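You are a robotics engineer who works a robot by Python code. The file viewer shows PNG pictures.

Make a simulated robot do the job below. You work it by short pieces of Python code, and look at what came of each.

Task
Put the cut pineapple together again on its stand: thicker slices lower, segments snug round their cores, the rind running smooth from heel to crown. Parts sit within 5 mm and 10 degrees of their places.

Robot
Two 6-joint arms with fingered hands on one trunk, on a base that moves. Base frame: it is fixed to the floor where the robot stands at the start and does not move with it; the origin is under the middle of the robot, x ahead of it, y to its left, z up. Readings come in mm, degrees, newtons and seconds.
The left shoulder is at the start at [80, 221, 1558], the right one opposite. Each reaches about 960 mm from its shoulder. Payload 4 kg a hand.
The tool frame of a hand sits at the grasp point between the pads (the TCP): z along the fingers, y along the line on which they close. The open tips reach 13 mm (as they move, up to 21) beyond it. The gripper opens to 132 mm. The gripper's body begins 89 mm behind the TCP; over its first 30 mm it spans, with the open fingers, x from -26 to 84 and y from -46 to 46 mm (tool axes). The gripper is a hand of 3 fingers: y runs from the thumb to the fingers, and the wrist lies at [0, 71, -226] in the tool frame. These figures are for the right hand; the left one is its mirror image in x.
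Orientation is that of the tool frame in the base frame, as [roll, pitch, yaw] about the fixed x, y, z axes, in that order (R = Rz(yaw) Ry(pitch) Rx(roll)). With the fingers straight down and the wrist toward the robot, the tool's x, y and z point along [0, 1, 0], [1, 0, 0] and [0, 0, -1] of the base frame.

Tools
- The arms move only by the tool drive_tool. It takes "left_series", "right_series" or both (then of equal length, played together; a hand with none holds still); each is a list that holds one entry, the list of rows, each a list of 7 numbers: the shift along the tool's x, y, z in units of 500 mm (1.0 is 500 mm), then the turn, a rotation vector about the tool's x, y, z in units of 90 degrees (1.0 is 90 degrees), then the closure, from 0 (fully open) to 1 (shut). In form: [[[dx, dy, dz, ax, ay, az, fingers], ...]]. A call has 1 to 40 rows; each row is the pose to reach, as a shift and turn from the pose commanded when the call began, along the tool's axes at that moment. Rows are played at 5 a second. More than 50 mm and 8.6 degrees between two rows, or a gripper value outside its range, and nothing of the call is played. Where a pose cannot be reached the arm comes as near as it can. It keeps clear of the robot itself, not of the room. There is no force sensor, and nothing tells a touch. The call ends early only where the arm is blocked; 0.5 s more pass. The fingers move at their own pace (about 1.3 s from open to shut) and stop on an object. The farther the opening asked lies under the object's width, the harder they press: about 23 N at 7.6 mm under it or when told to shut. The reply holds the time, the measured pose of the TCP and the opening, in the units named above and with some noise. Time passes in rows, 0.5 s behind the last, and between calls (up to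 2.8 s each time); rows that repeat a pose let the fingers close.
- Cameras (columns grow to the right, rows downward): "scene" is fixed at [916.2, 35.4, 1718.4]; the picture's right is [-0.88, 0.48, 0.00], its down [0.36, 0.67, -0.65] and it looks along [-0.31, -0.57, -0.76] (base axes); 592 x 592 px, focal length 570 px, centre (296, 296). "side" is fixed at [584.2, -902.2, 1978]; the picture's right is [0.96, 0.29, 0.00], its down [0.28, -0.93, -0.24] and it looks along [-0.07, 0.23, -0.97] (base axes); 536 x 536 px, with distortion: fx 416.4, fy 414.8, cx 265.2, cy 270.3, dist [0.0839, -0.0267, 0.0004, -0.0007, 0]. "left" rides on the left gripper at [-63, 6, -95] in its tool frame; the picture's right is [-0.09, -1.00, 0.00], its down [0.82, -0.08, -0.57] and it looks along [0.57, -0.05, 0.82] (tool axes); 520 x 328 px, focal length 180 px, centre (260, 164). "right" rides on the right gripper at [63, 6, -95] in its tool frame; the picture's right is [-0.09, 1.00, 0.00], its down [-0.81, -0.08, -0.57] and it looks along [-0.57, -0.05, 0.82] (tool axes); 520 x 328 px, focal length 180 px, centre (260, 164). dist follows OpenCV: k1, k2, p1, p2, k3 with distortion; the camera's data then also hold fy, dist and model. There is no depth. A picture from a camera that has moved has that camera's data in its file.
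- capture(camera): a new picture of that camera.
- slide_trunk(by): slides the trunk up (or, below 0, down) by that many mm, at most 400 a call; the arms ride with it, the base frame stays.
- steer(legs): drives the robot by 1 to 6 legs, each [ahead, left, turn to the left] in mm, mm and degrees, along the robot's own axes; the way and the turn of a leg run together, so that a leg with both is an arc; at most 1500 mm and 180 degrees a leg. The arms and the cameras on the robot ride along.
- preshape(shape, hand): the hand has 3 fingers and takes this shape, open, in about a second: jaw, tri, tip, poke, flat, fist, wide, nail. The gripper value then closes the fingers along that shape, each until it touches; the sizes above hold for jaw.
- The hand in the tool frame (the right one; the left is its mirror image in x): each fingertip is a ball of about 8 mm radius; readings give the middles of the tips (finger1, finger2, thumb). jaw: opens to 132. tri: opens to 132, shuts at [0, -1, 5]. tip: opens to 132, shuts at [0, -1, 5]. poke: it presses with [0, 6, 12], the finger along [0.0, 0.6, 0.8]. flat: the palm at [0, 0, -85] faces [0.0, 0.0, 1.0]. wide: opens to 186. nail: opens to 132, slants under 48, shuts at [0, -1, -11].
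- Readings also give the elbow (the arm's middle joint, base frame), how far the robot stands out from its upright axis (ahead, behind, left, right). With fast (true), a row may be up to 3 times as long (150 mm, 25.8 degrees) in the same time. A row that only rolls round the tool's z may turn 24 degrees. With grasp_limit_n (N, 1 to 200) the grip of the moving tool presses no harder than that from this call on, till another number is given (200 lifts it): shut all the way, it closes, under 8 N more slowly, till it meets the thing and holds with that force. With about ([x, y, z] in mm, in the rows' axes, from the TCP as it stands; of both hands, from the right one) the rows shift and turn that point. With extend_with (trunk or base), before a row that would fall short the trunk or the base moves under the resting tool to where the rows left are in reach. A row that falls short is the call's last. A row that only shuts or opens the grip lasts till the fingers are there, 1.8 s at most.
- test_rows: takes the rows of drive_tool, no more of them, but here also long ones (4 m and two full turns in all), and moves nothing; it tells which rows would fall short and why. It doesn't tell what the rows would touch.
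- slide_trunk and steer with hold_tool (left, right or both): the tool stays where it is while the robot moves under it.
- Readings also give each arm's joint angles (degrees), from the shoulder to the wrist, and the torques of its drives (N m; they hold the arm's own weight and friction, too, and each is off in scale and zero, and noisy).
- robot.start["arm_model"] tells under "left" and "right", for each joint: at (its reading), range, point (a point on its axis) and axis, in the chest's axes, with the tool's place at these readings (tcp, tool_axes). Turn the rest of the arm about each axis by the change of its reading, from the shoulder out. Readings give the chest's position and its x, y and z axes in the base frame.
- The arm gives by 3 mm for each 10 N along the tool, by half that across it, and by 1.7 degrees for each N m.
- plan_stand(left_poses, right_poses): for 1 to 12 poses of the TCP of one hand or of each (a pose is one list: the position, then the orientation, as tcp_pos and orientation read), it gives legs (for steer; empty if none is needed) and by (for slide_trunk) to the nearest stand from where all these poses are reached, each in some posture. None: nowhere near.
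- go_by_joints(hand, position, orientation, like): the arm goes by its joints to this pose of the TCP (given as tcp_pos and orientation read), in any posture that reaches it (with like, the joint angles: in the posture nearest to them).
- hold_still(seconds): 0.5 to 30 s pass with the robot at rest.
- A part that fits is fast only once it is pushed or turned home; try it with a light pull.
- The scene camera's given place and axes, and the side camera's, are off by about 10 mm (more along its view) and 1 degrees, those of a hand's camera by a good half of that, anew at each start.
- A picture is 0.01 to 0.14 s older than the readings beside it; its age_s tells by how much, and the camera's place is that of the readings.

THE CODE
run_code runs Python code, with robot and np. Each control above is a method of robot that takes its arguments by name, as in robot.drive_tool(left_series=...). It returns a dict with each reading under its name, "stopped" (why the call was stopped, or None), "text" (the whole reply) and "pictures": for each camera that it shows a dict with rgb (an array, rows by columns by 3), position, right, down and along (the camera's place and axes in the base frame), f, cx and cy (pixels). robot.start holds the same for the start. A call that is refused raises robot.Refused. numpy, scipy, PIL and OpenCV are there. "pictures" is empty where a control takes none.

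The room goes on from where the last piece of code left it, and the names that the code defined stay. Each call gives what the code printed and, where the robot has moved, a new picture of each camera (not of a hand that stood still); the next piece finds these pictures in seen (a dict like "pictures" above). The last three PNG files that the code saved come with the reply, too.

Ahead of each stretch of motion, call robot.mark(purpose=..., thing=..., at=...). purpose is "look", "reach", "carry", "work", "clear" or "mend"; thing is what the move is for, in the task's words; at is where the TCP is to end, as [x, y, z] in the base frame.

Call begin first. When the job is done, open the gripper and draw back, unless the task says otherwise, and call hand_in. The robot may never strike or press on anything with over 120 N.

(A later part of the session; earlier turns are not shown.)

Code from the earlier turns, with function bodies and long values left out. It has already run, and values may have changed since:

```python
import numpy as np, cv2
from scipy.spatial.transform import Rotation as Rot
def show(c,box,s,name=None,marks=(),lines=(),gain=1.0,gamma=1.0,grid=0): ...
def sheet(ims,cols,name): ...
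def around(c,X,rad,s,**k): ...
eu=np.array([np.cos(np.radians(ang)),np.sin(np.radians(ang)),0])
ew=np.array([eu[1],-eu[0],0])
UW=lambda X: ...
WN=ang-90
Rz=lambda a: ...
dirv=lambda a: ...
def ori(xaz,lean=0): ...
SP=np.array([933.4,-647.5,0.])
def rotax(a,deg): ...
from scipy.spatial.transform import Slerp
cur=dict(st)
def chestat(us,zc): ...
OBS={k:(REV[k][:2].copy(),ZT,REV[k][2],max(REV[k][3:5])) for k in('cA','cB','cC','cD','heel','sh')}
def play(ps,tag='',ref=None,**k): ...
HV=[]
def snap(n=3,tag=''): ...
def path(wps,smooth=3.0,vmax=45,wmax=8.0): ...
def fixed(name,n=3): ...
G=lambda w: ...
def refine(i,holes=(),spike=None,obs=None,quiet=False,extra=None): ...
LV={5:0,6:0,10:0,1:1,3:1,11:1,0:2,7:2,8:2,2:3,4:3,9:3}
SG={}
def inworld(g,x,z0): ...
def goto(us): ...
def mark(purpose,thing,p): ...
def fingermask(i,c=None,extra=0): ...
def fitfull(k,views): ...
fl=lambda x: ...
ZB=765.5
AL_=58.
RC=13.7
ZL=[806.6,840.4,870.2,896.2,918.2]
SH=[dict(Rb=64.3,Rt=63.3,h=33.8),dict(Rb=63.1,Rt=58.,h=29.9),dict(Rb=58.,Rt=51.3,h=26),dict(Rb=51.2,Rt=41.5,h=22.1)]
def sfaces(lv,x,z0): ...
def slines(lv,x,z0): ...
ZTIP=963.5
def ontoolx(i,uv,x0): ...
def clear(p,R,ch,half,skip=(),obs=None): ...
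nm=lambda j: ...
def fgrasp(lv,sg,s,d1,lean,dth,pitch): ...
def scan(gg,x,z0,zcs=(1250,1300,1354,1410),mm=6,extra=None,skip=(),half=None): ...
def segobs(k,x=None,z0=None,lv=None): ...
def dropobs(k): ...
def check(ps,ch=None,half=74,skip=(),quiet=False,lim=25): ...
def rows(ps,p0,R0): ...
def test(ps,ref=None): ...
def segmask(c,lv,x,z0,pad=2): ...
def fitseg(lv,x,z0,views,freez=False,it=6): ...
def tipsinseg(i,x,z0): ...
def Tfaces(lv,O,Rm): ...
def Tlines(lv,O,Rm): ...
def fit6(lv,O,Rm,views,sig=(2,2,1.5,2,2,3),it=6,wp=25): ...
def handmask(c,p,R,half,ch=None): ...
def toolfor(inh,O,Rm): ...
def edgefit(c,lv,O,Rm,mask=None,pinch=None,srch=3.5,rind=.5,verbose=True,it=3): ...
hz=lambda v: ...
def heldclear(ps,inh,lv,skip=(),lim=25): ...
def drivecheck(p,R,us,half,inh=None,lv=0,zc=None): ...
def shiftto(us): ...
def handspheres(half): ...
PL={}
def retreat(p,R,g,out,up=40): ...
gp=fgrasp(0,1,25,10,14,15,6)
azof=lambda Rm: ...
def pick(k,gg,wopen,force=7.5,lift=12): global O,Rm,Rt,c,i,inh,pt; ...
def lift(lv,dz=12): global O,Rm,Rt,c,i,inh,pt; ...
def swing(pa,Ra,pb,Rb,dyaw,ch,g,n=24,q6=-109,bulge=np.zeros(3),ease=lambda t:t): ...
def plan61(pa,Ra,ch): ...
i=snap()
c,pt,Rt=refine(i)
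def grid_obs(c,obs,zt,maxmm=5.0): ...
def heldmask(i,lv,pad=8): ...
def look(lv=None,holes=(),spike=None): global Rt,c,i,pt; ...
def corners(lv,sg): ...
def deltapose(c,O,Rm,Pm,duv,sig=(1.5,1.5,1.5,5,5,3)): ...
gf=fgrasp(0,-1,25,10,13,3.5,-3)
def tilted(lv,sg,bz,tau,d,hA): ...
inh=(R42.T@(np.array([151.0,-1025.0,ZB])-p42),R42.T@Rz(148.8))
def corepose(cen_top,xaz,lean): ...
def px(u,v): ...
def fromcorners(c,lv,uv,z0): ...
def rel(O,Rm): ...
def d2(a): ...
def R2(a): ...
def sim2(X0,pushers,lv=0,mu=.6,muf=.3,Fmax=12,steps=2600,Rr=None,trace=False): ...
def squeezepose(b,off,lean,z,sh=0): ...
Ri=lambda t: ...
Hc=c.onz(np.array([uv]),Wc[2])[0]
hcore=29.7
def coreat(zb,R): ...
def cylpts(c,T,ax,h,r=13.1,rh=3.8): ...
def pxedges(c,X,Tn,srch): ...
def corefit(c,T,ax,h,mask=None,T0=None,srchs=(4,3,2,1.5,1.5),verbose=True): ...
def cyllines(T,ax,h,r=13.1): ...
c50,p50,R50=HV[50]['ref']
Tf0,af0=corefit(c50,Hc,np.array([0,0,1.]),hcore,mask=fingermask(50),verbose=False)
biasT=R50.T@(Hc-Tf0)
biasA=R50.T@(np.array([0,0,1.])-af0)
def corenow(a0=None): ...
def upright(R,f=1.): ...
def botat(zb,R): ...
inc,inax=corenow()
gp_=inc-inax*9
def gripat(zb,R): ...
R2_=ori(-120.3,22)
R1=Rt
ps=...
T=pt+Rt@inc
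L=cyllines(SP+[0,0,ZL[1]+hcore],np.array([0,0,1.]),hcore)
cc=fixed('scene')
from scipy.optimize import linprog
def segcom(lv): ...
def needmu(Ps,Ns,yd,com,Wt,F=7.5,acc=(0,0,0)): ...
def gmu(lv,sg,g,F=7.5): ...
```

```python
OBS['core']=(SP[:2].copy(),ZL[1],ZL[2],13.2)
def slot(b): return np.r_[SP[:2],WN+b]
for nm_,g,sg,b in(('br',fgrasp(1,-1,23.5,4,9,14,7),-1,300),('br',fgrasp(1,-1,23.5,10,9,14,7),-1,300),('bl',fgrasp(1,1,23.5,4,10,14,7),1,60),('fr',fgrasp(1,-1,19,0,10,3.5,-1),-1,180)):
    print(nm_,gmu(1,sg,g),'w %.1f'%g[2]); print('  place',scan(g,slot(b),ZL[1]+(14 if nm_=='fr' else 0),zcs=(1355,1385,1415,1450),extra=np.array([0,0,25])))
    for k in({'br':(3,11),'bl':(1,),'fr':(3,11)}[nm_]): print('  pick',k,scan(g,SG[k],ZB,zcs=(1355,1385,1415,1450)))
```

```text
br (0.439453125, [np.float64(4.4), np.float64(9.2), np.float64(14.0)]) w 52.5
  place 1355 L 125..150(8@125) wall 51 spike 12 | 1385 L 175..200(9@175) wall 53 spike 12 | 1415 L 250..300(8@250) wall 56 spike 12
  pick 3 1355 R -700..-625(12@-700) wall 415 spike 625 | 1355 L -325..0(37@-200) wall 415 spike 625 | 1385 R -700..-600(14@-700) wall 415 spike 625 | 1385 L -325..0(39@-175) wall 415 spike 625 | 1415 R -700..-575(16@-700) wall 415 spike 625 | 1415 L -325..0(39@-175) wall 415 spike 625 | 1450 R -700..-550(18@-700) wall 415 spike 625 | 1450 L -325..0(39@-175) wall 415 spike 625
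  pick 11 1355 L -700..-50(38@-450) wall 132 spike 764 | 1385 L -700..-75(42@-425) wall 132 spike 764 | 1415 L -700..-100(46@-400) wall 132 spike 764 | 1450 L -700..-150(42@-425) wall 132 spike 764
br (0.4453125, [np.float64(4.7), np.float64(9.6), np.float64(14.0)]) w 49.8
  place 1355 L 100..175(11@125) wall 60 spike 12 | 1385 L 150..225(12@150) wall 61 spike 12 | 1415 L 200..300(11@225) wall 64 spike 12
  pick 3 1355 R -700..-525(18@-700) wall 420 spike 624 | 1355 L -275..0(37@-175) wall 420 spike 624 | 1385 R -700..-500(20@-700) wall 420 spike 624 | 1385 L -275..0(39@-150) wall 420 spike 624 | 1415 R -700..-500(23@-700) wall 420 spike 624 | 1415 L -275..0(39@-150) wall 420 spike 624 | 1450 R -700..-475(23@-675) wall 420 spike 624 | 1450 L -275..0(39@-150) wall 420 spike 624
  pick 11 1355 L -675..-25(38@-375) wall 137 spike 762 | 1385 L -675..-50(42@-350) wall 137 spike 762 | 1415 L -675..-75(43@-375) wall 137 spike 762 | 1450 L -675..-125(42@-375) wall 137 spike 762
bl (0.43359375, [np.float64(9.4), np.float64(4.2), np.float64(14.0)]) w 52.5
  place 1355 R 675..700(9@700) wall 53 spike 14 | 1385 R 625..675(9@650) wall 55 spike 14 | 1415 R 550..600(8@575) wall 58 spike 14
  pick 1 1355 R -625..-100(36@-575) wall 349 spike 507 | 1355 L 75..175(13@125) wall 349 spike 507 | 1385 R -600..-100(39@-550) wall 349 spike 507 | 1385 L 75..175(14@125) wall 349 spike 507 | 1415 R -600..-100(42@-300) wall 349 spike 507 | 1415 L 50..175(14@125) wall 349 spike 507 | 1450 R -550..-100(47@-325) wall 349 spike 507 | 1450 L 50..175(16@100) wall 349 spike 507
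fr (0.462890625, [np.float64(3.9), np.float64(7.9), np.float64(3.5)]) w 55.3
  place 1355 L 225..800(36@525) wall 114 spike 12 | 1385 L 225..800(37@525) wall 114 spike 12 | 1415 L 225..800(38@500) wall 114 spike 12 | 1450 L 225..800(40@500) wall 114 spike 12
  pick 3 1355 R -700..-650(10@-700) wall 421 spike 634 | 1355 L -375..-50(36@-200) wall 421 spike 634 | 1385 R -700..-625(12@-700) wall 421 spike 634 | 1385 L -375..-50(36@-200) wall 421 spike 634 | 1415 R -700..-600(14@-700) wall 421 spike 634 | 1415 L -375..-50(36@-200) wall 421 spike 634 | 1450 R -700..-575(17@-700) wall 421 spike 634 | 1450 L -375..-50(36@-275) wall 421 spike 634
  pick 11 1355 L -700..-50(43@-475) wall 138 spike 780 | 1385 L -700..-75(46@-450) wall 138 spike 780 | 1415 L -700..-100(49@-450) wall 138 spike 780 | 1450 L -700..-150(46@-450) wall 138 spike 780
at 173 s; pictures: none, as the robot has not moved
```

```python
g1=fgrasp(1,-1,23.5,10,9,14,7); pg,Rg=inworld(g1,SG[3],ZB); print(pg,Rot.from_matrix(Rg).as_euler('xyz',degrees=True),UW(pg),UW(np.array([727,-397,0.])),UW(pt))
xd=hz(Rt[:,0]); sl_=Slerp([0,1],Rot.from_matrix([Rt,Rg]))
for us,dw,dz in((-100,0,75),(-100,40,70),(-60,40,70),(-60,70,70)):
    tr=pg+[0,0,dz]+shiftto(us)+ew*dw
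    wps=[(pt,Rt,G(50)),(pt+xd*42+[0,0,18],Rt,G(50),16),(pt+xd*45+hz(Rt[:,1])*75+[0,0,22],Ri(.3),G(50),32),(tr,Rg,G(68),45)]
    ps=path(wps,smooth=2.5); print(us,dw,tr); check(ps,half=34,lim=35); drivecheck(tr,Rg,us,43)
```

```text
[ 236.4 -698.9  789.8] [ 172.9   -8.9 -107. ] [-191.5  140.9] [384.2 162.3] [416.6 485.3]
-100 0 [ 673.6 -407.8  864.8]
 n 15 margins [ 27.  44.  12. 124.  21.  24.] minJ4 58 step 10.0 qend [ 80. -22. 135.  25. -90. 120.] {'spike': '13 palm r0', 'crown': '-9 thumb r14', 'heel': '10 finger r0', 'core': '10 finger r1'}
  drive {'crown': '-10 thumb t0.00', 's1': '52 thumb t0.70', 's3': '54 thumb t1.00'}
-100 40 [ 695.8 -441.1  859.8]
 n 14 margins [ 30.  50.  17. 124.  22.  24.] minJ4 58 step 10.0 qend [ 77. -16. 130.  24. -89. 123.] {'spike': '13 palm r0', 'crown': '-1 thumb r13', 'heel': '10 finger r0', 'core': '10 finger r1'}
  drive {'crown': '2 thumb t0.00', 's1': '47 thumb t0.75', 's3': '55 finger t0.95', 's4': '55 thumb t1.00'}
-60 40 [ 662.5 -463.3  859.8]
 n 14 margins [ 23.  53.  19. 124.  21.  24.] minJ4 58 step 10.0 qend [ 84. -13. 128.  27. -92. 117.] {'spike': '13 palm r0', 'crown': '22 thumb r13', 'heel': '10 finger r0', 'core': '10 finger r1'}
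  drive {'crown': '23 thumb t0.00', 's1': '47 thumb t0.75', 's3': '55 finger t0.90', 's4': '55 thumb t1.00'}
-60 70 [ 679.2 -488.2  859.8]
 n 13 margins [ 25.  57.  23. 124.  22.  24.] minJ4 58 step 10.0 qend [ 82.  -9. 124.  26. -92. 119.] {'spike': '13 palm r0', 'heel': '11 finger r0', 'core': '11 finger r1'}
  drive {'crown': '47 thumb t0.00', 's1': '50 thumb t0.75', 's2': '58 thumb t0.65', 's3': '55 finger t1.00', 's4': '54 thumb t0.95'}
at 173 s; pictures: none, as the robot has not moved
```

```python
us=-60; tr=pg+[0,0,70]+shiftto(us)+ew*58
wps=[(pt,Rt,G(50)),(pt+xd*42+[0,0,18],Rt,G(50),16),(pt+xd*45+hz(Rt[:,1])*75+[0,0,22],Ri(.3),G(50),32),(tr,Rg,G(68),45)]
ps=[(pt,Rt,G(50))]+path(wps,smooth=2.5)
if test(ps,ref=(pt,Rt)):
    mark('clear','core of the second slice',ps[5][0]); 
    mark('reach','pineapple segment (second slice, first)',pg)
    play(ps,'away',ref=(pt,Rt)); goto(us); look()
    O,Rm=edgefit(c,1,np.r_[SG[3][:2],ZB],Rz(SG[3][2]),mask=fingermask(i)); print(SG[3])
    cc=fixed('scene'); L=cyllines(SP+[0,0,ZL[1]+hcore],np.array([0,0,1.]),hcore)
    sheet([show(c,(140,0,420,230),2.5,lines=Tlines(1,O,Rm),marks=list(pt+HV[i]['tips']@Rt.T)),around(cc,SP+[0,0,840],48,6,gain=1.5,lines=L)],2,'a.png')
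```

```text
test: every row is in reach | max step 41.7 mm 4.1 deg
away t 178.7 stop None tcp [ 673.4 -476.8  857.5] ori [173.1, -8.5, -107.4] w 69.4 tips [[12.6, 41.8, 4.9], [-12.3, 41.3, 4.1], [-0.5, -42.9, 4.8]] q [ 83.6 -10.4 125.3  26.8 -92.5 118.1] base [526.4, 79.9, 0.4] chest [528.5, 82.4, 1354.4]
steer t 181.4 stop None tcp [ 265.5 -752.9  856.9] ori [173.2, -8.4, -107.5] w 69.4 tips [[12.6, 41.8, 4.9], [-12.3, 41.3, 4.1], [-0.5, -42.9, 4.8]] q [ 83.4 -10.4 125.2  26.7 -92.4 118.2] base [122.5, -193.8, -0.1] chest [120.4, -193.1, 1354.7]
refine 54 32 [] 0 tool [ 266.42 -753.64  857.61] -reading [ 0.92 -0.74  0.71] -camdata [ 1.34 -0.53 -0.02] rot [-0.02  0.03  0.04] rms 1.27
 edgefit O [ 256.7 -729.7  765.5] az 140.3 squeeze 0.0% n [37, 14, 14] rms [0.34, 0.55, 0.69]
[ 255.4 -731.7  139.9]
at 181 s; pictures: scene, right, left, side, a.png
```

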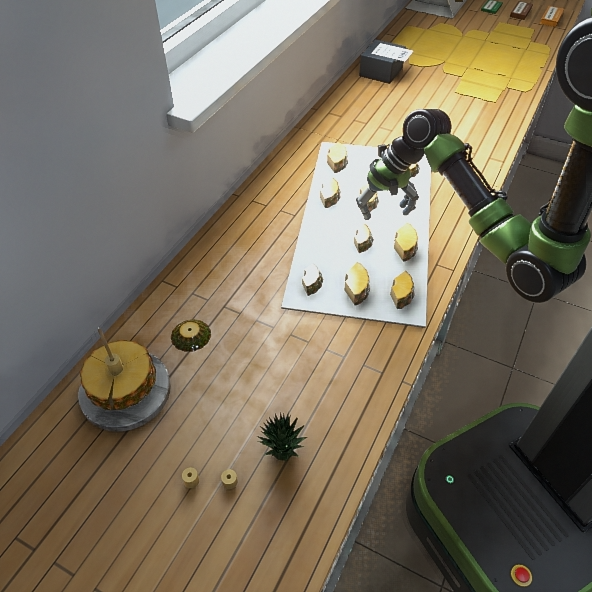

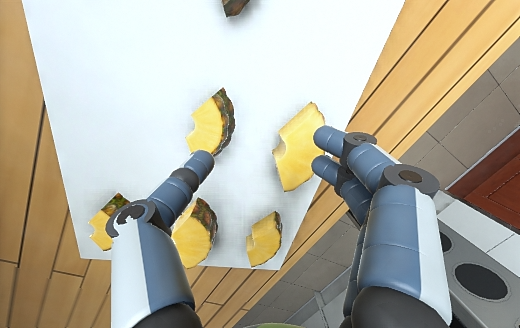

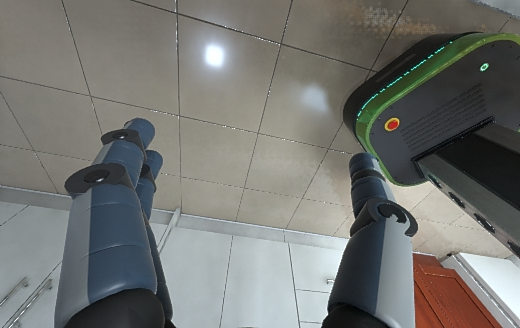

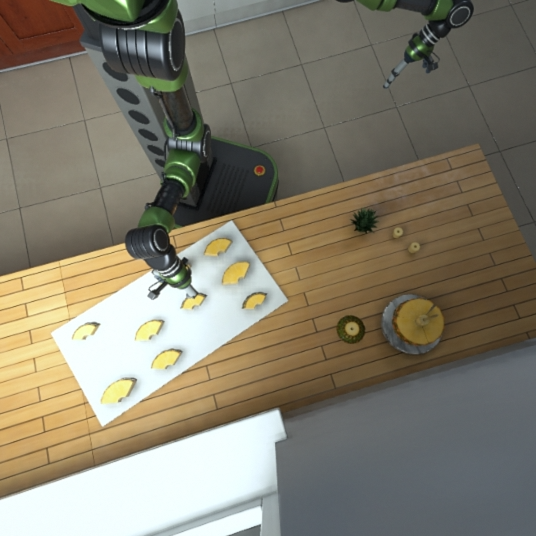

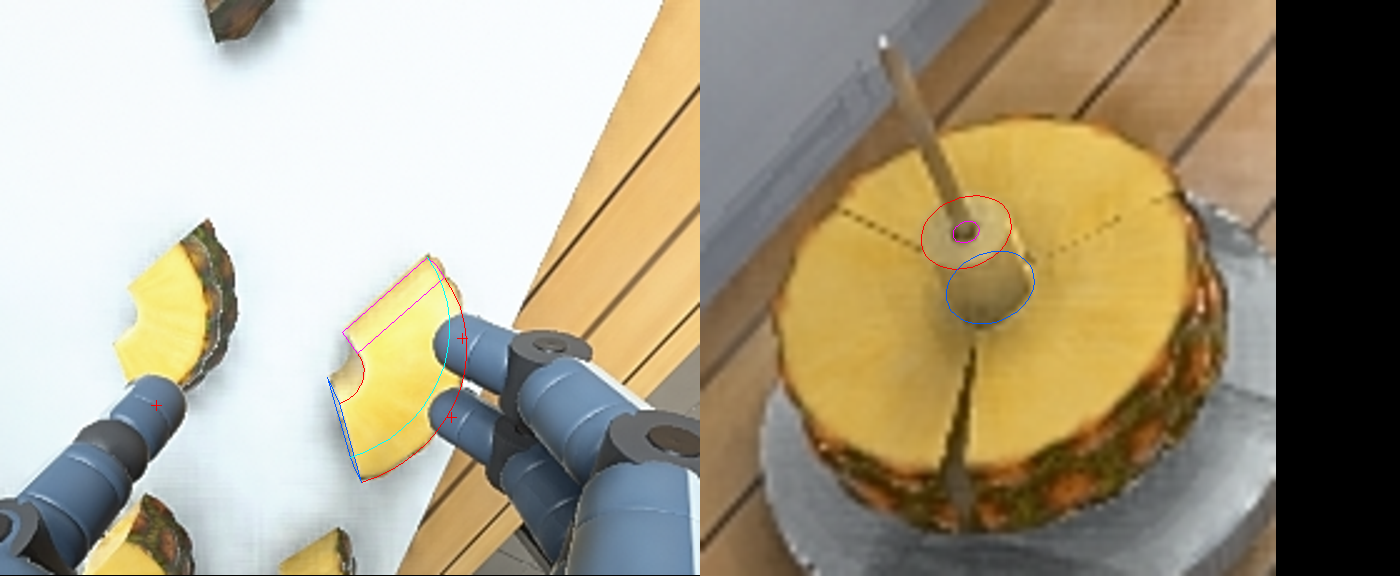

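```python
def pick(k,gg,wopen,force=7.5,up=36):
    global c,pt,Rt,O,Rm,inh,i
    lv=LV[k]; pg,Rg=inworld(gg,SG[k],ZB)
    ps=path([(pt,Rt,G(wopen)),(pg+[0,0,up],Rg,G(wopen),25),(pg+[0,0,15],Rg,G(wopen),14),(pg,Rg,G(wopen),9)],smooth=2); dropobs('s%d'%k); OBS.update(segobs(k)); check(ps,half=wopen/2+8.5)
    play(ps+[(pg,Rg,G(wopen)),(pg,Rg,1),(pg,Rg,1)],'grip',ref=(pt,Rt),grasp_limit_n=force); i=snap(); c,pt,Rt=refine(i); print(' off',pt-pg)
    O,Rm=edgefit(c,lv,np.r_[SG[k][:2],ZB],Rz(SG[k][2]),pinch=hz(Rt[:,1]),srch=2.5); print(' was',SG[k],'tips',tipsinseg(i,np.r_[O[:2],azof(Rm)],ZB))
    inh=(Rt.T@(O-pt),Rt.T@Rm); im=show(c,(170,35,350,230),3.4,lines=Tlines(lv,O,Rm),marks=list(pt+HV[i]['tips']@Rt.T)); dropobs('s%d'%k)
    return im
def heldview(lv,box=(170,35,350,230),s=3.4,extra=[]):
    return show(c,box,s,lines=Tlines(lv,pt+Rt@inh[0],Rt@inh[1])+extra,marks=list(pt+HV[i]['tips']@Rt.T))
def lift(lv,dz=12):
    global c,pt,Rt,i
    play(path([(pt,Rt,1),(pt+[0,0,dz],Rt,1,6)],smooth=1.5),'lift',ref=(pt,Rt)); i=snap(); c,pt,Rt=refine(i)
    return heldview(lv)
SG[3]=np.array([O[0],O[1],azof(Rm)])
im1=pick(3,g1,68)
mark('carry','pineapple segment (second slice, first)',toolfor(inh,SP+[0,0,ZL[1]],Rz(WN+300))[0])
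im2=lift(1); sheet([im1,im2],2,'a.png')
```

```text
n 9 margins [ 20.  44.  19. 136.  23.  54.] minJ4 123 step 3.0 qend [ 87. -22. 123.  28. -82. 107.] {'table': '11 thumb r8', 's3': '2 finger r7'}
grip t 185.3 stop None tcp [ 237.5 -694.   791.2] ori [173.0, -8.9, -106.6] w 44.7 tips [[11.8, 34.5, 6.5], [-12.2, 22.0, 5.5], [-0.3, -33.5, 3.9]] q [ 88.9 -22.4 123.   29.1 -82.4 105.8] base [122.5, -193.8, -0.1] chest [124.2, -190.4, 1355.1]
refine 55 6 [] 0 tool [ 237.7  -694.2   789.58] -reading [ 0.2  -0.2  -1.62] -camdata [ 0.74 -1.11  0.35] rot [ 0.03 -0.06 -0.05] rms 0.42
 off [ 0.3  2.9 -0.2]
 edgefit O [ 257.6 -732.1  765.5] az 140.5 squeeze -0.5% n [40, 14, 37] rms [0.15, 0.29, 0.5]
 was [ 256.7 -729.7  140.3] tips [(67.6, 7.0, 23.6), (67.3, -15.9, 19.4), (29.8, -72.6, 16.2)]
lift t 186.5 stop None tcp [ 238.7 -694.9  801.5] ori [173.1, -8.9, -106.8] w 41.2 tips [[12.0, 31.5, 5.5], [-11.3, 20.5, 4.9], [-0.6, -31.4, 3.8]] q [ 88.7 -22.1 124.9  28.9 -84.2 107. ] base [122.5, -193.8, -0.1] chest [124.3, -190.6, 1355.1]
refine 56 10 [] 0 tool [ 238.99 -694.86  801.63] -reading [0.29 0.04 0.13] -camdata [ 0.38 -0.26 -0.05] rot [-0.02 -0.07 -0.03] rms 0.19
at 186 s; pictures: scene, right, side, a.png
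```

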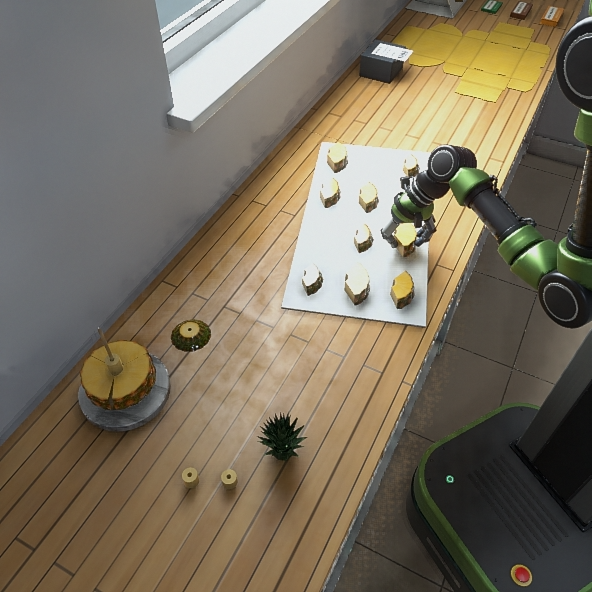

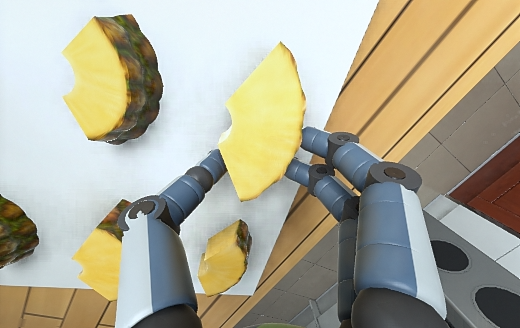

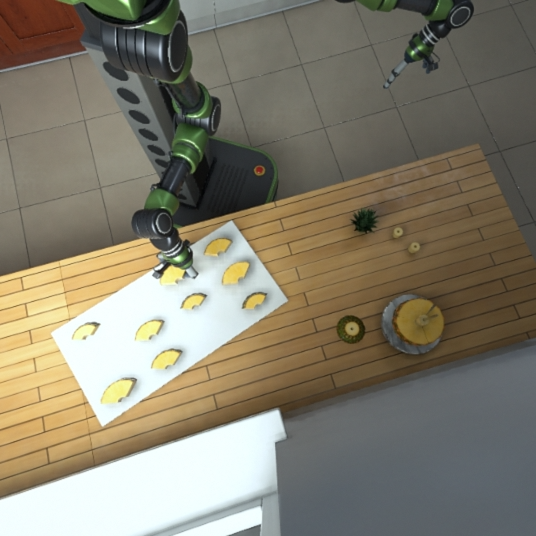

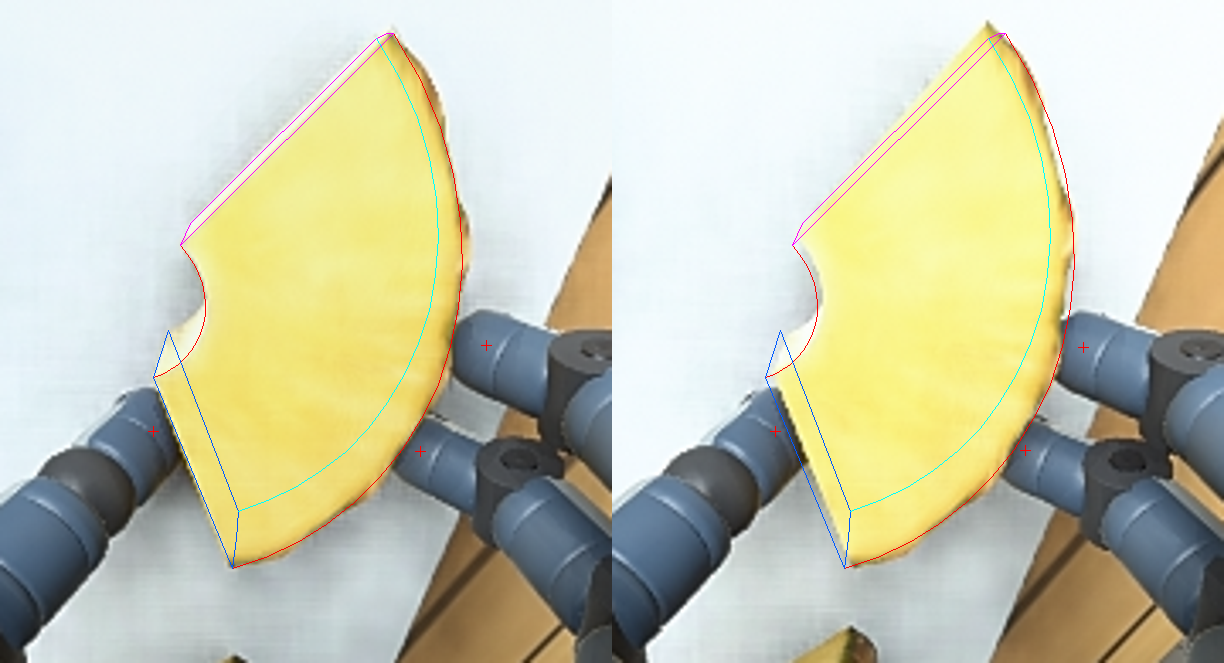

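```python
iprev=i; i=snap(); c,pt,Rt=refine(i); print(cur['right_gripper_width'])
O,Rm=edgefit(c,1,pt+Rt@inh[0],Rt@inh[1],pinch=hz(Rt[:,1]),srch=3)
cp_,pp_,Rp_=HV[iprev]['ref']; edgefit(cp_,1,pp_+Rp_@inh[0],Rp_@inh[1],pinch=hz(Rp_[:,1]),srch=3)
def gmu_now(lv,sg,O,Rm,F=7.5):
    T=(pt+HV[i]['tips']@Rt.T-O)@Rm; return gmu(lv,sg,(0,Rm.T@Rt,0,list(T)),F),T.round(1)
print(gmu_now(1,-1,O,Rm))
sheet([show(cp_,(170,35,350,230),3.4,lines=Tlines(1,O,Rm)),show(c,(170,35,350,230),3.4,lines=Tlines(1,O,Rm))],2,'a.png')
```

```text
refine 57 10 [] 0 tool [ 238.99 -694.86  801.62] -reading [0.29 0.04 0.12] -camdata [ 0.39 -0.26 -0.05] rot [-0.02 -0.07 -0.03] rms 0.19
41.2
 edgefit O [ 258.8 -733.6  777.5] az 141.7 squeeze 3.6% n [40, 14, 37] rms [0.2, 0.38, 0.54]
 edgefit O [ 258.8 -733.6  777.5] az 141.7 squeeze 3.6% n [40, 14, 37] rms [0.2, 0.38, 0.54]
((0.64453125, [np.float64(6.8), np.float64(11.1), np.float64(13.4)]), array([[ 64.8,   4.9,  24.3],
       [ 63. , -20.5,  20. ],
       [ 10.8, -28.9,  16.5]]))
at 186 s; pictures: a.png
```

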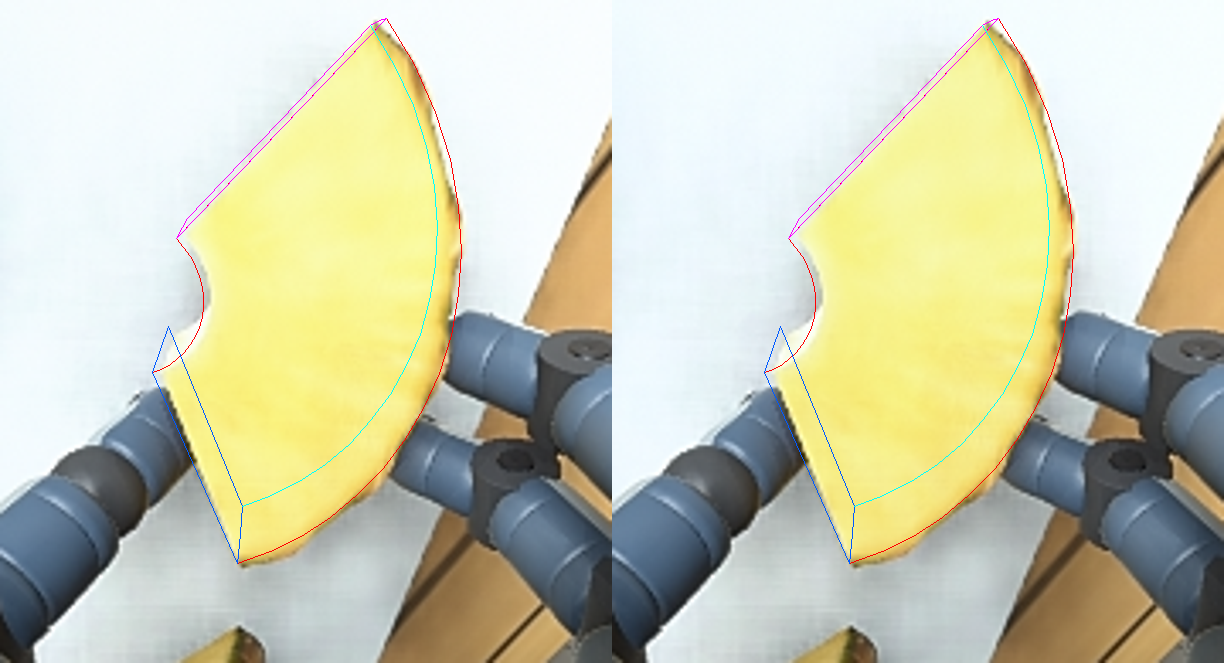

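```python
inh=(Rt.T@(O-pt),Rt.T@Rm); cA_=c
play(path([(pt,Rt,1),(pt+[0,0,32],Rt,1,5)],smooth=2),'lift',ref=(pt,Rt)); i=snap(); c,pt,Rt=refine(i)
O,Rm=edgefit(c,1,pt+Rt@inh[0],Rt@inh[1],pinch=hz(Rt[:,1]),srch=3); new=(Rt.T@(O-pt),Rt.T@Rm)
print('moved',(new[0]-inh[0]).round(2),'turn %.2f'%np.degrees(Rot.from_matrix(new[1].T@inh[1]).magnitude()))
sheet([show(cA_,(170,35,350,230),3.4,grid=20),show(c,(170,35,350,230),3.4,grid=20)],2,'a.png')
```

```text
lift t 188.6 stop None tcp [ 238.7 -694.   833.7] ori [173.0, -8.9, -106.6] w 41.1 tips [[12.0, 31.5, 5.5], [-11.3, 20.5, 4.9], [-0.6, -31.4, 3.8]] q [ 88.8 -21.2 129.7  28.8 -89.3 109.7] base [122.5, -193.8, -0.1] chest [124.3, -190.6, 1355.1]
refine 58 15 [] 0 tool [ 238.56 -694.85  833.94] -reading [-0.14 -0.85  0.24] -camdata [ 0.74 -0.29  0.24] rot [-0.04 -0.12 -0.03] rms 1.08
 edgefit O [ 258.4 -733.8  809.8] az 141.8 squeeze 4.0% n [40, 14, 37] rms [0.21, 0.4, 0.53]
moved [ 0.2 -0.   0. ] turn 0.08
at 189 s; pictures: scene, right, side, a.png
```

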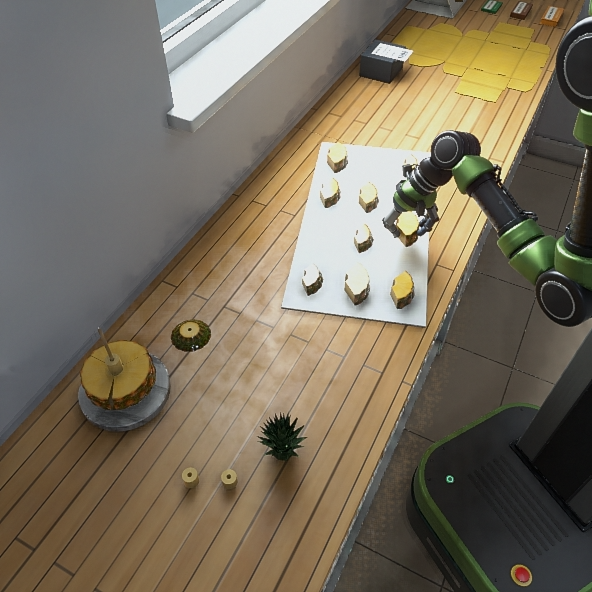

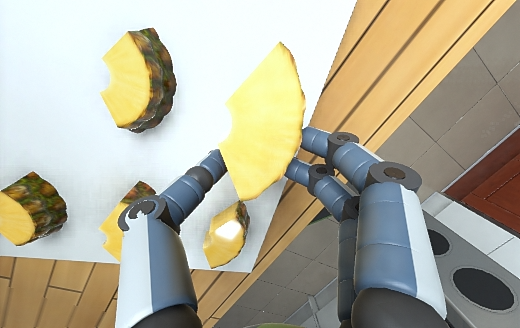

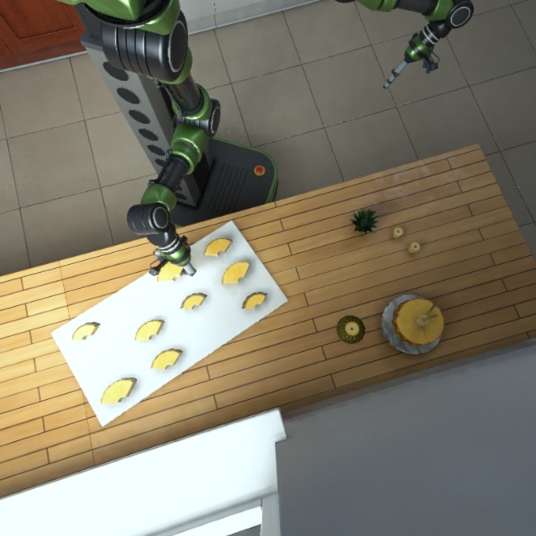

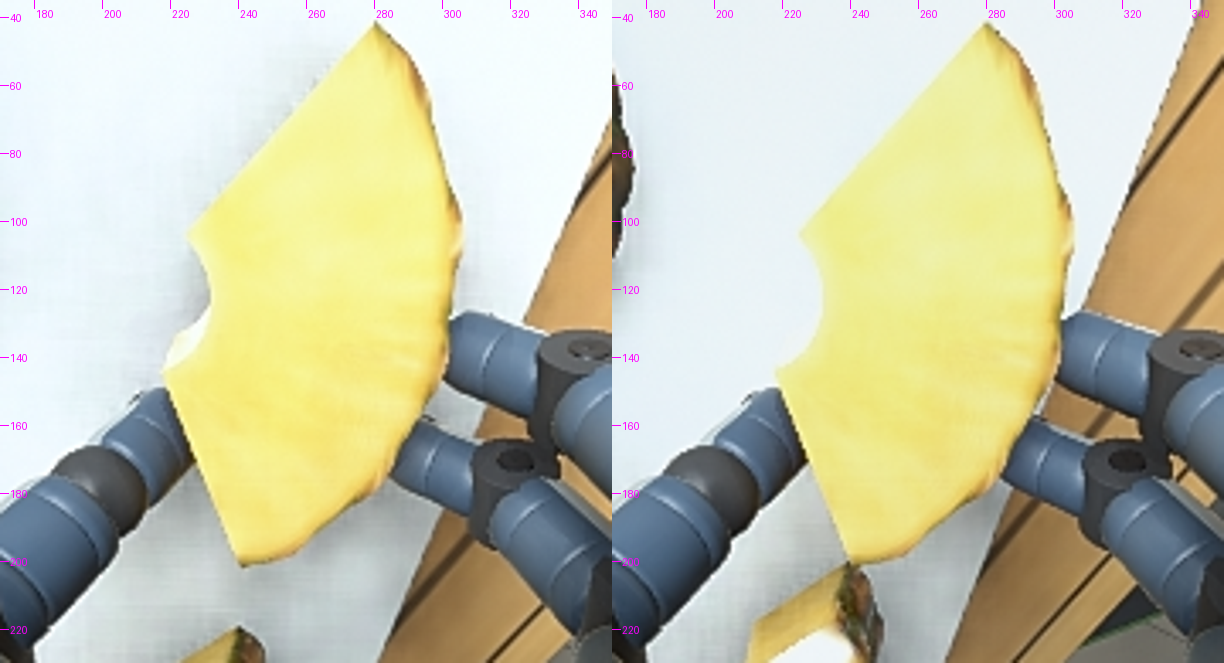

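```python
inh=new; bz=WN+300; b_=dirv(bz)
pf,Rf=toolfor(inh,SP+[0,0,ZL[1]],Rz(bz)); print(pf,Rot.from_matrix(Rf).as_euler('xyz',degrees=True))
for us in(110,135,160):
    print(us,end=''); check([(pf+b_*20+[0,0,15],Rf),(pf,Rf)],chestat(us,1355),half=30,lim=45)
us=130; Rtr=Rz(-10)@Rf; pre=pf-45*ew-60*eu+[0,0,26]; tr=pre+shiftto(us)
ps=path([(pt,Rt,1),(pt+(tr-pt)*[.25,.25,.6],Slerp([0,1],Rot.from_matrix([Rt,Rtr]))(.25).as_matrix(),1,28),(tr,Rtr,1,28)],smooth=3.5,wmax=6); check(ps,half=30,lim=45); heldclear(ps,inh,1,lim=40); drivecheck(tr,Rtr,us,30,inh,1)
ps2=path([(pre,Rtr,1),(pf+b_*28+[0,0,14],Rf,1,16),(pf+b_*7+[0,0,4],Rf,1,8)],smooth=2.5); check(ps2,chestat(us,1355),half=30,lim=45); heldclear(ps2,inh,1)
```

```text
[ 897.6 -673.5  864.5] [173.1  -8.9  -4.7]
110 n 2 margins [ 67.  73.  35. 132.  14. 116.] minJ4 37 step 2.0 qend [ 38.  50.  37.  32. -99.  56.] {'spike': '18 palm r1', 'heel': '8 thumb r1', 'core': '9 thumb r1'}
135 n 2 margins [ 65.  75.  40. 132.  11. 116.] minJ4 42 step 2.0 qend [  40.   48.   42.   32. -102.   56.] {'spike': '18 palm r1', 'heel': '8 thumb r1', 'core': '9 thumb r1'}
160 n 2 margins [ 63.  77.  43. 132.   9. 117.] minJ4 45 step 2.0 qend [  42.   46.   45.   32. -104.   55.] {'spike': '18 palm r1', 'heel': '8 thumb r1', 'core': '9 thumb r1'}
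 n 20 margins [ 20.  45.  18. 127.   3.  61.] minJ4 72 step 6.0 qend [  44.   34.   72.   36. -112.   70.] {}
  held {'s4': '36 r2'}
  drive {'spike': '56 cam t1.00', 'heel': '46 thumb t1.00'}
  held {'heel': '26 r20'}
 n 10 margins [ 63.  75.  38. 129.   4. 103.] minJ4 40 step 7.0 qend [  40.   49.   41.   32. -102.   55.] {'spike': '22 palm r9', 'heel': '12 thumb r9', 'core': '12 thumb r9'}
  held {'spike': '15 r9', 'heel': '4 r9', 'core': '5 r9'}
at 189 s; pictures: none, as the robot has not moved
```

```python
us=120; tr=pre+shiftto(us)
ps=path([(pt,Rt,1),(pt+(tr-pt)*[.25,.25,.6],Slerp([0,1],Rot.from_matrix([Rt,Rtr]))(.25).as_matrix(),1,28),(tr,Rtr,1,28)],smooth=3.5,wmax=6)
ring=lambda X,r:np.array([X+dirv(a)*r for a in range(0,361,10)])
def stack(lv):
    L=[ring(SP+[0,0,ZL[lv]],SH[lv]['Rb']),ring(SP+[0,0,ZL[lv+1]],13.1),ring(SP+[0,0,ZL[lv]],13.1)]
    return L+[Tlines(l,*v)[0] for (l,j),v in PL.items() if l==lv]
if test(ps,ref=(pt,Rt)):
    play(ps,'carry',ref=(pt,Rt)); goto(us); look(lv=1,spike=np.arange(880,955,5.))
    O,Rm=edgefit(c,1,pt+Rt@inh[0],Rt@inh[1],pinch=hz(Rt[:,1]),srch=2.5); new=(Rt.T@(O-pt),Rt.T@Rm)
    print('moved',(new[0]-inh[0]).round(2),'turn %.2f'%np.degrees(Rot.from_matrix(new[1].T@inh[1]).magnitude()))
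    heldview(1,(20,0,420,328),2.6,stack(1)).save('a.png')
```

```text
test: every row is in reach | max step 27.0 mm 5.6 deg
carry t 193.8 stop None tcp [ 671.4 -772.7  890. ] ori [172.7, -8.8, -14.6] w 40.5 tips [[11.9, 30.8, 5.2], [-11.3, 20.5, 4.9], [0.6, -30.3, 2.9]] q [  42.8   33.2   73.2   35.4 -111.7   71. ] base [122.5, -193.8, -0.1] chest [125.9, -190.8, 1355.0]
steer t 196.2 stop None tcp [ 818.8 -668.9  889.4] ori [173.0, -8.7, -14.6] w 40.5 tips [[11.9, 30.8, 5.2], [-11.3, 20.5, 4.9], [0.6, -30.3, 2.9]] q [  42.8   33.4   72.9   35.6 -111.8   71.1] base [270.2, -88.7, -0.0] chest [272.8, -87.2, 1355.1]
refine 59 94 [] 0 tool [ 819.22 -669.19  890.42] -reading [ 0.42 -0.29  1.02] -camdata [ 0.75 -0.26  0.58] rot [ 0.03 -0.06  0.08] rms 0.89
 edgefit O [ 858.1 -648.2  866.2] az -124.8 squeeze 5.2% n [40, 14, 37] rms [0.27, 0.54, 0.8]
moved [ 0.7 -0.1  0.1] turn 1.48
at 196 s; pictures: scene, right, left, side, a.png
```

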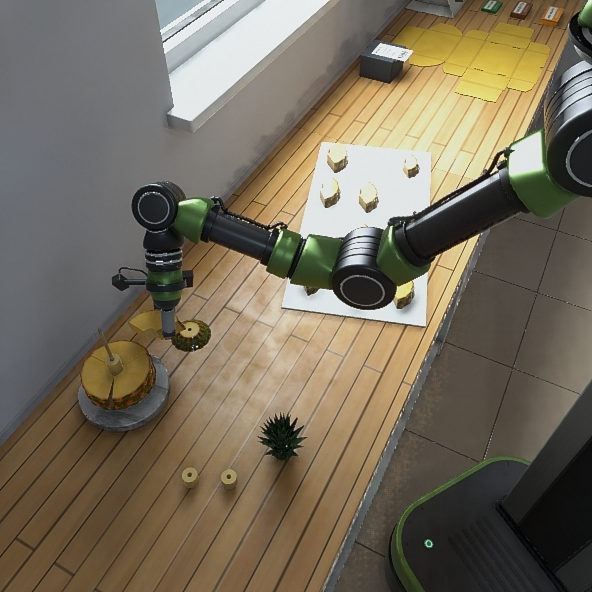

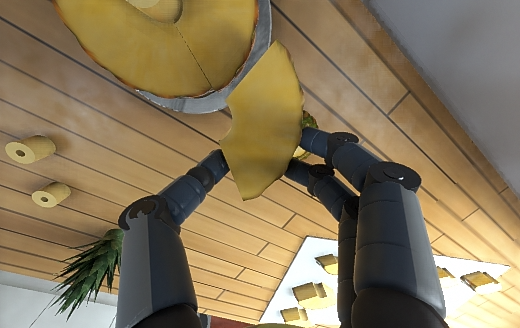

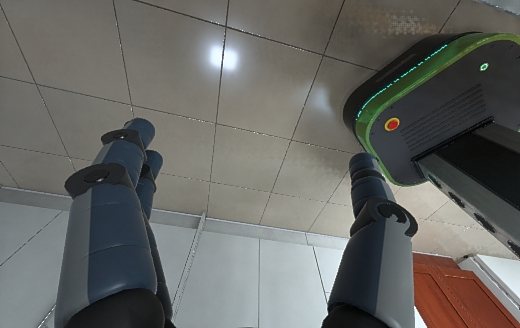

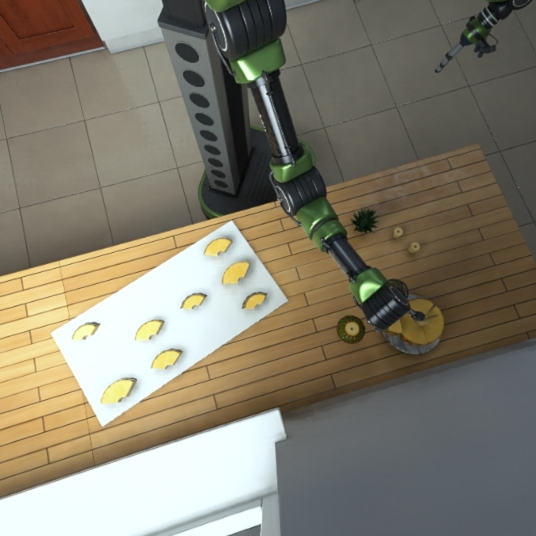

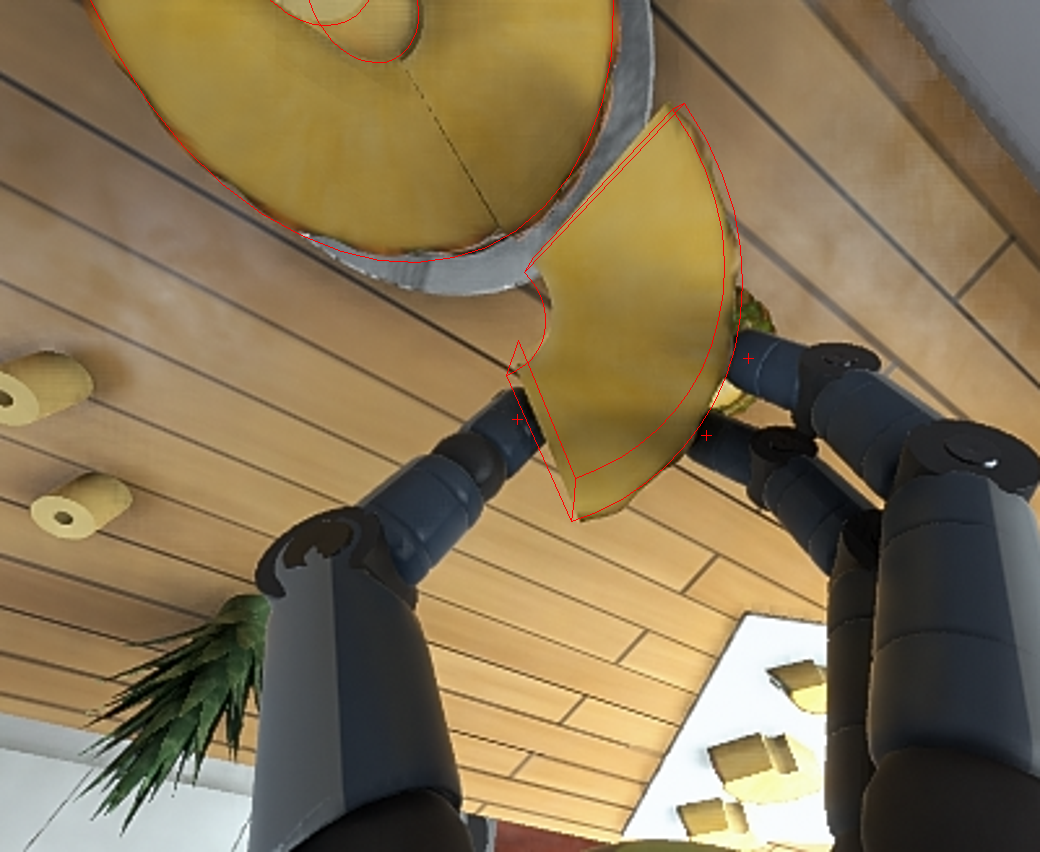

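```python
inh=new; pf,Rf=toolfor(inh,SP+[0,0,ZL[1]],Rz(bz))
ps=path([(pt,Rt,1),(pf+b_*28+[0,0,14],Rf,1,16),(pf+b_*8+[0,0,5],Rf,1,8)],smooth=2.5); check(ps,half=30,lim=45); heldclear(ps,inh,1)
play(ps,'near',ref=(pt,Rt)); look(lv=1,spike=np.arange(880,955,5.)); print('off',pt-ps[-1][0])
O,Rm=edgefit(c,1,pt+Rt@inh[0],Rt@inh[1],pinch=hz(Rt[:,1]),srch=2.5); new=(Rt.T@(O-pt),Rt.T@Rm)
print('moved',(new[0]-inh[0]).round(2),'turn %.2f'%np.degrees(Rot.from_matrix(new[1].T@inh[1]).magnitude()))
cc=fixed('scene'); cs=fixed('side'); L=Tlines(1,O,Rm)
sheet([heldview(1,(130,0,370,240),2.6,stack(1)),around(cc,SP+[0,0,860],39,8,gain=1.6,lines=L)],2,'a.png')
sheet([show(c,(130,0,370,240),2.6),around(cc,SP+[0,0,860],39,8,gain=1.6)],2,'b.png')
```

```text
n 10 margins [ 65.  74.  37. 129.   4. 102.] minJ4 39 step 7.0 qend [  39.   50.   40.   32. -100.   57.] {'spike': '22 palm r9', 'heel': '13 thumb r9', 'core': '13 thumb r9'}
  held {'spike': '16 r9', 'heel': '5 r9', 'core': '6 r9'}
near t 198.7 stop None tcp [ 892.8 -679.7  868.2] ori [173.0, -8.8, -6.2] w 40.9 tips [[11.9, 30.8, 5.2], [-11.5, 20.2, 4.2], [0.1, -29.4, 3.4]] q [  39.2   48.2   42.8   32.6 -101.8   57.9] base [270.1, -88.8, -0.0] chest [274.2, -87.1, 1355.8]
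refine 60 62 [] 15 tool [ 894.02 -679.58  869.95] -reading [1.22 0.12 1.75] -camdata [ 0.18 -0.41  0.36] rot [ 0.05 -0.03  0.  ] rms 3.05
off [1.3 0.2 0.5]
 edgefit O [ 928.9 -652.7  845.8] az -115.7 squeeze 4.5% n [40, 14, 37] rms [0.13, 0.31, 0.61]
moved [-0.5 -0.3 -0.1] turn 0.54
at 199 s; pictures: scene, right, side, a.png, b.png
```

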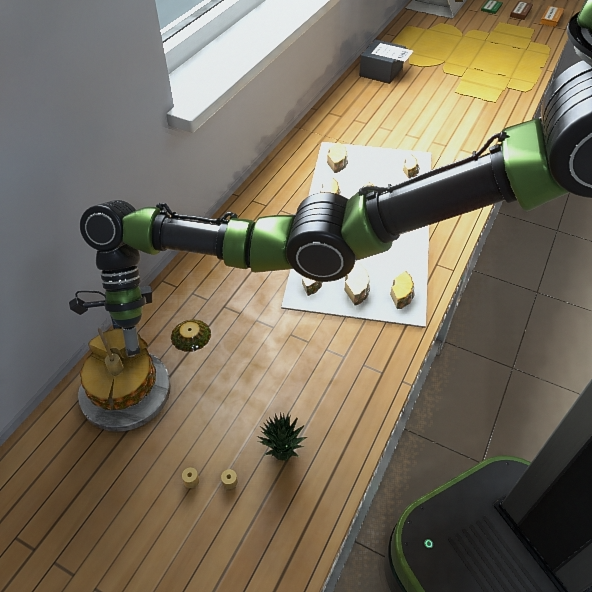

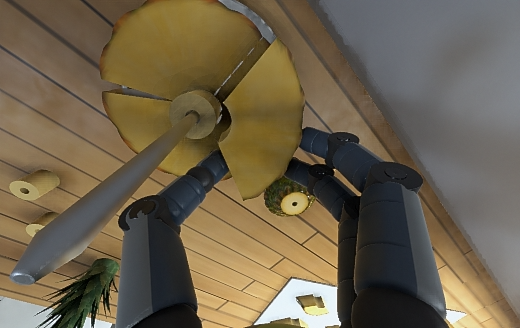

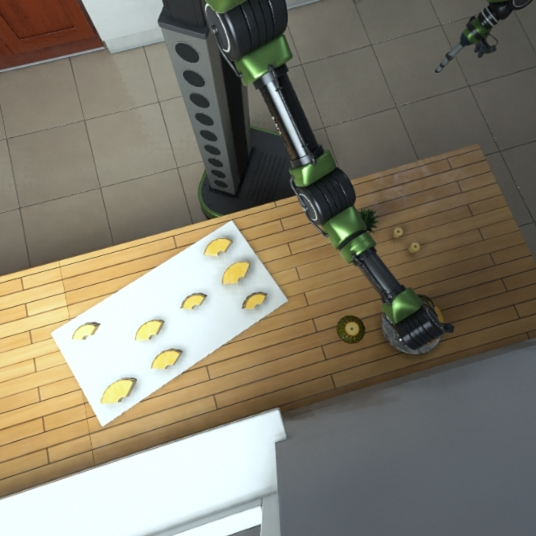

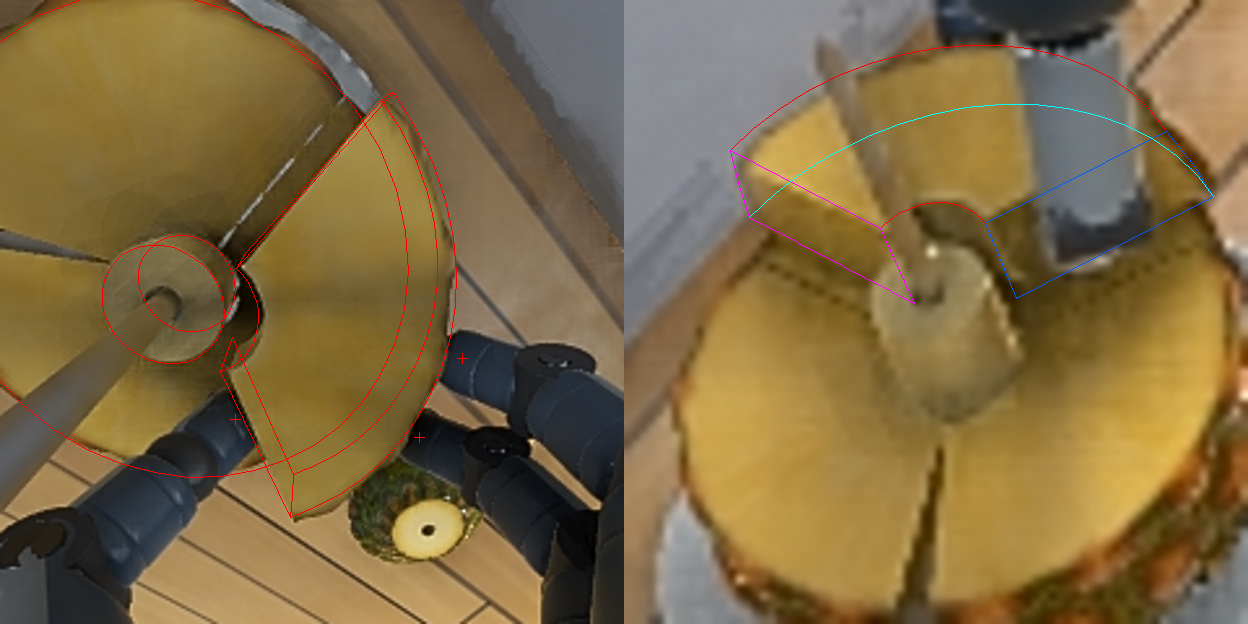

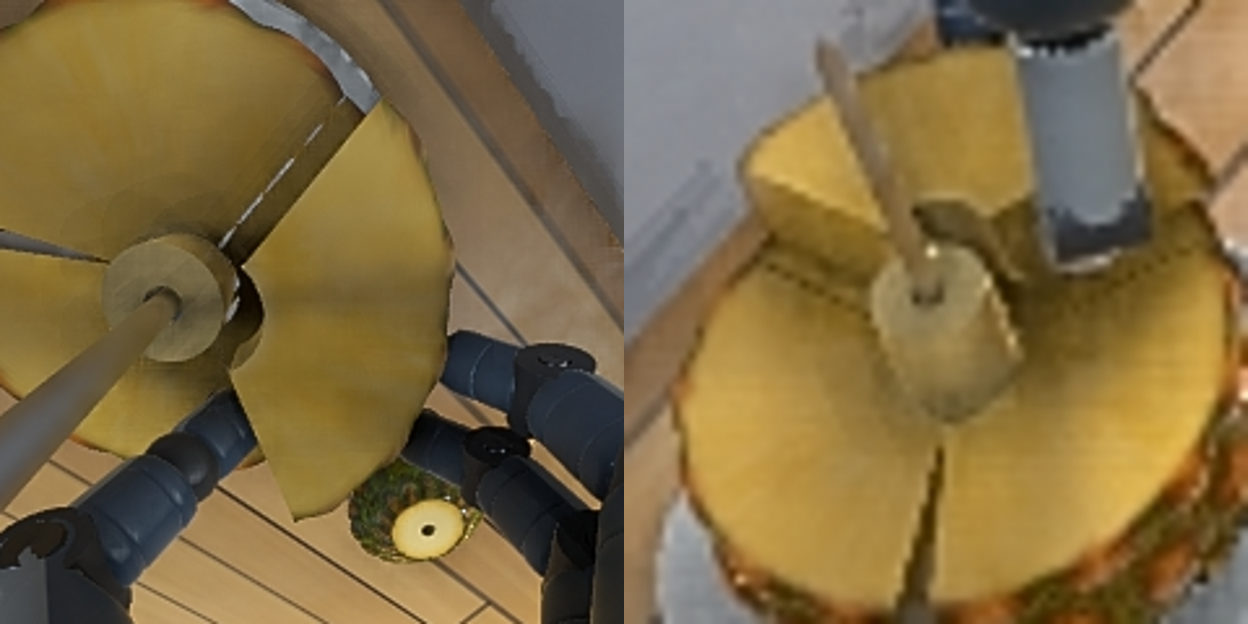

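```python
def sag(inh,deg,sg):
    "in-hand pose after the free corner has sagged about the pinch line"
    Q=rotax(np.array([0,1.,0]),-deg*(-sg)); piv=np.array([0,0,4.5]); return (piv+Q@(inh[0]-piv),Q@inh[1])
inh=new; t_=sag(inh,2.2,-1); cb=corners(1,-1)[4]; print('B moves',Rt@(t_[0]+t_[1]@cb-inh[0]-inh[1]@cb))
if (Rt@(t_[0]+t_[1]@cb-inh[0]-inh[1]@cb))[2]<0:
    inh=t_; pf,Rf=toolfor(inh,SP+[0,0,ZL[1]],Rz(bz))
    ps=path([(pt,Rt,1),(pf+b_*.3+[0,0,2],Rf,1,3),(pf+b_*.3+[0,0,.2],Rf,1,2)],smooth=1.5); check(ps,half=30)
    play(ps,'home',ref=(pt,Rt)); look(lv=1,spike=np.arange(880,955,5.)); print('off',pt-ps[-1][0])
    cc=fixed('scene'); L=Tlines(1,SP+[0,0,ZL[1]],Rz(bz))
    sheet([show(c,(130,0,370,240),2.6,lines=L),around(cc,SP+[0,0,860],39,8,gain=1.6,lines=L)],2,'a.png')
```

```text
B moves [ 0.2 -0.3 -2.6]
 n 6 margins [ 68.  75.  38. 130.  15. 114.] minJ4 40 step 1.0 qend [  39.   47.   44.   34. -100.   57.] {'spike': '18 cam r5', 'heel': '8 thumb r5', 'core': '9 thumb r4'}
home t 200.1 stop None tcp [ 894.2 -673.6  863.8] ori [173.2, -11.3, -6.4] w 40.9 tips [[11.9, 30.8, 5.2], [-11.5, 20.2, 4.2], [0.2, -30.3, 3.6]] q [  39.2   45.4   47.    34.  -101.2   57.7] base [270.1, -88.8, -0.0] chest [274.0, -87.0, 1355.8]
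refine 61 63 [] 15 tool [ 895.2  -673.53  865.08] -reading [1.   0.07 1.28] -camdata [ 1.27 -0.19  0.27] rot [-0.    0.02  0.03] rms 4.10
off [-0.9 -0.6  0.4]
at 200 s; pictures: scene, right, side, a.png
```

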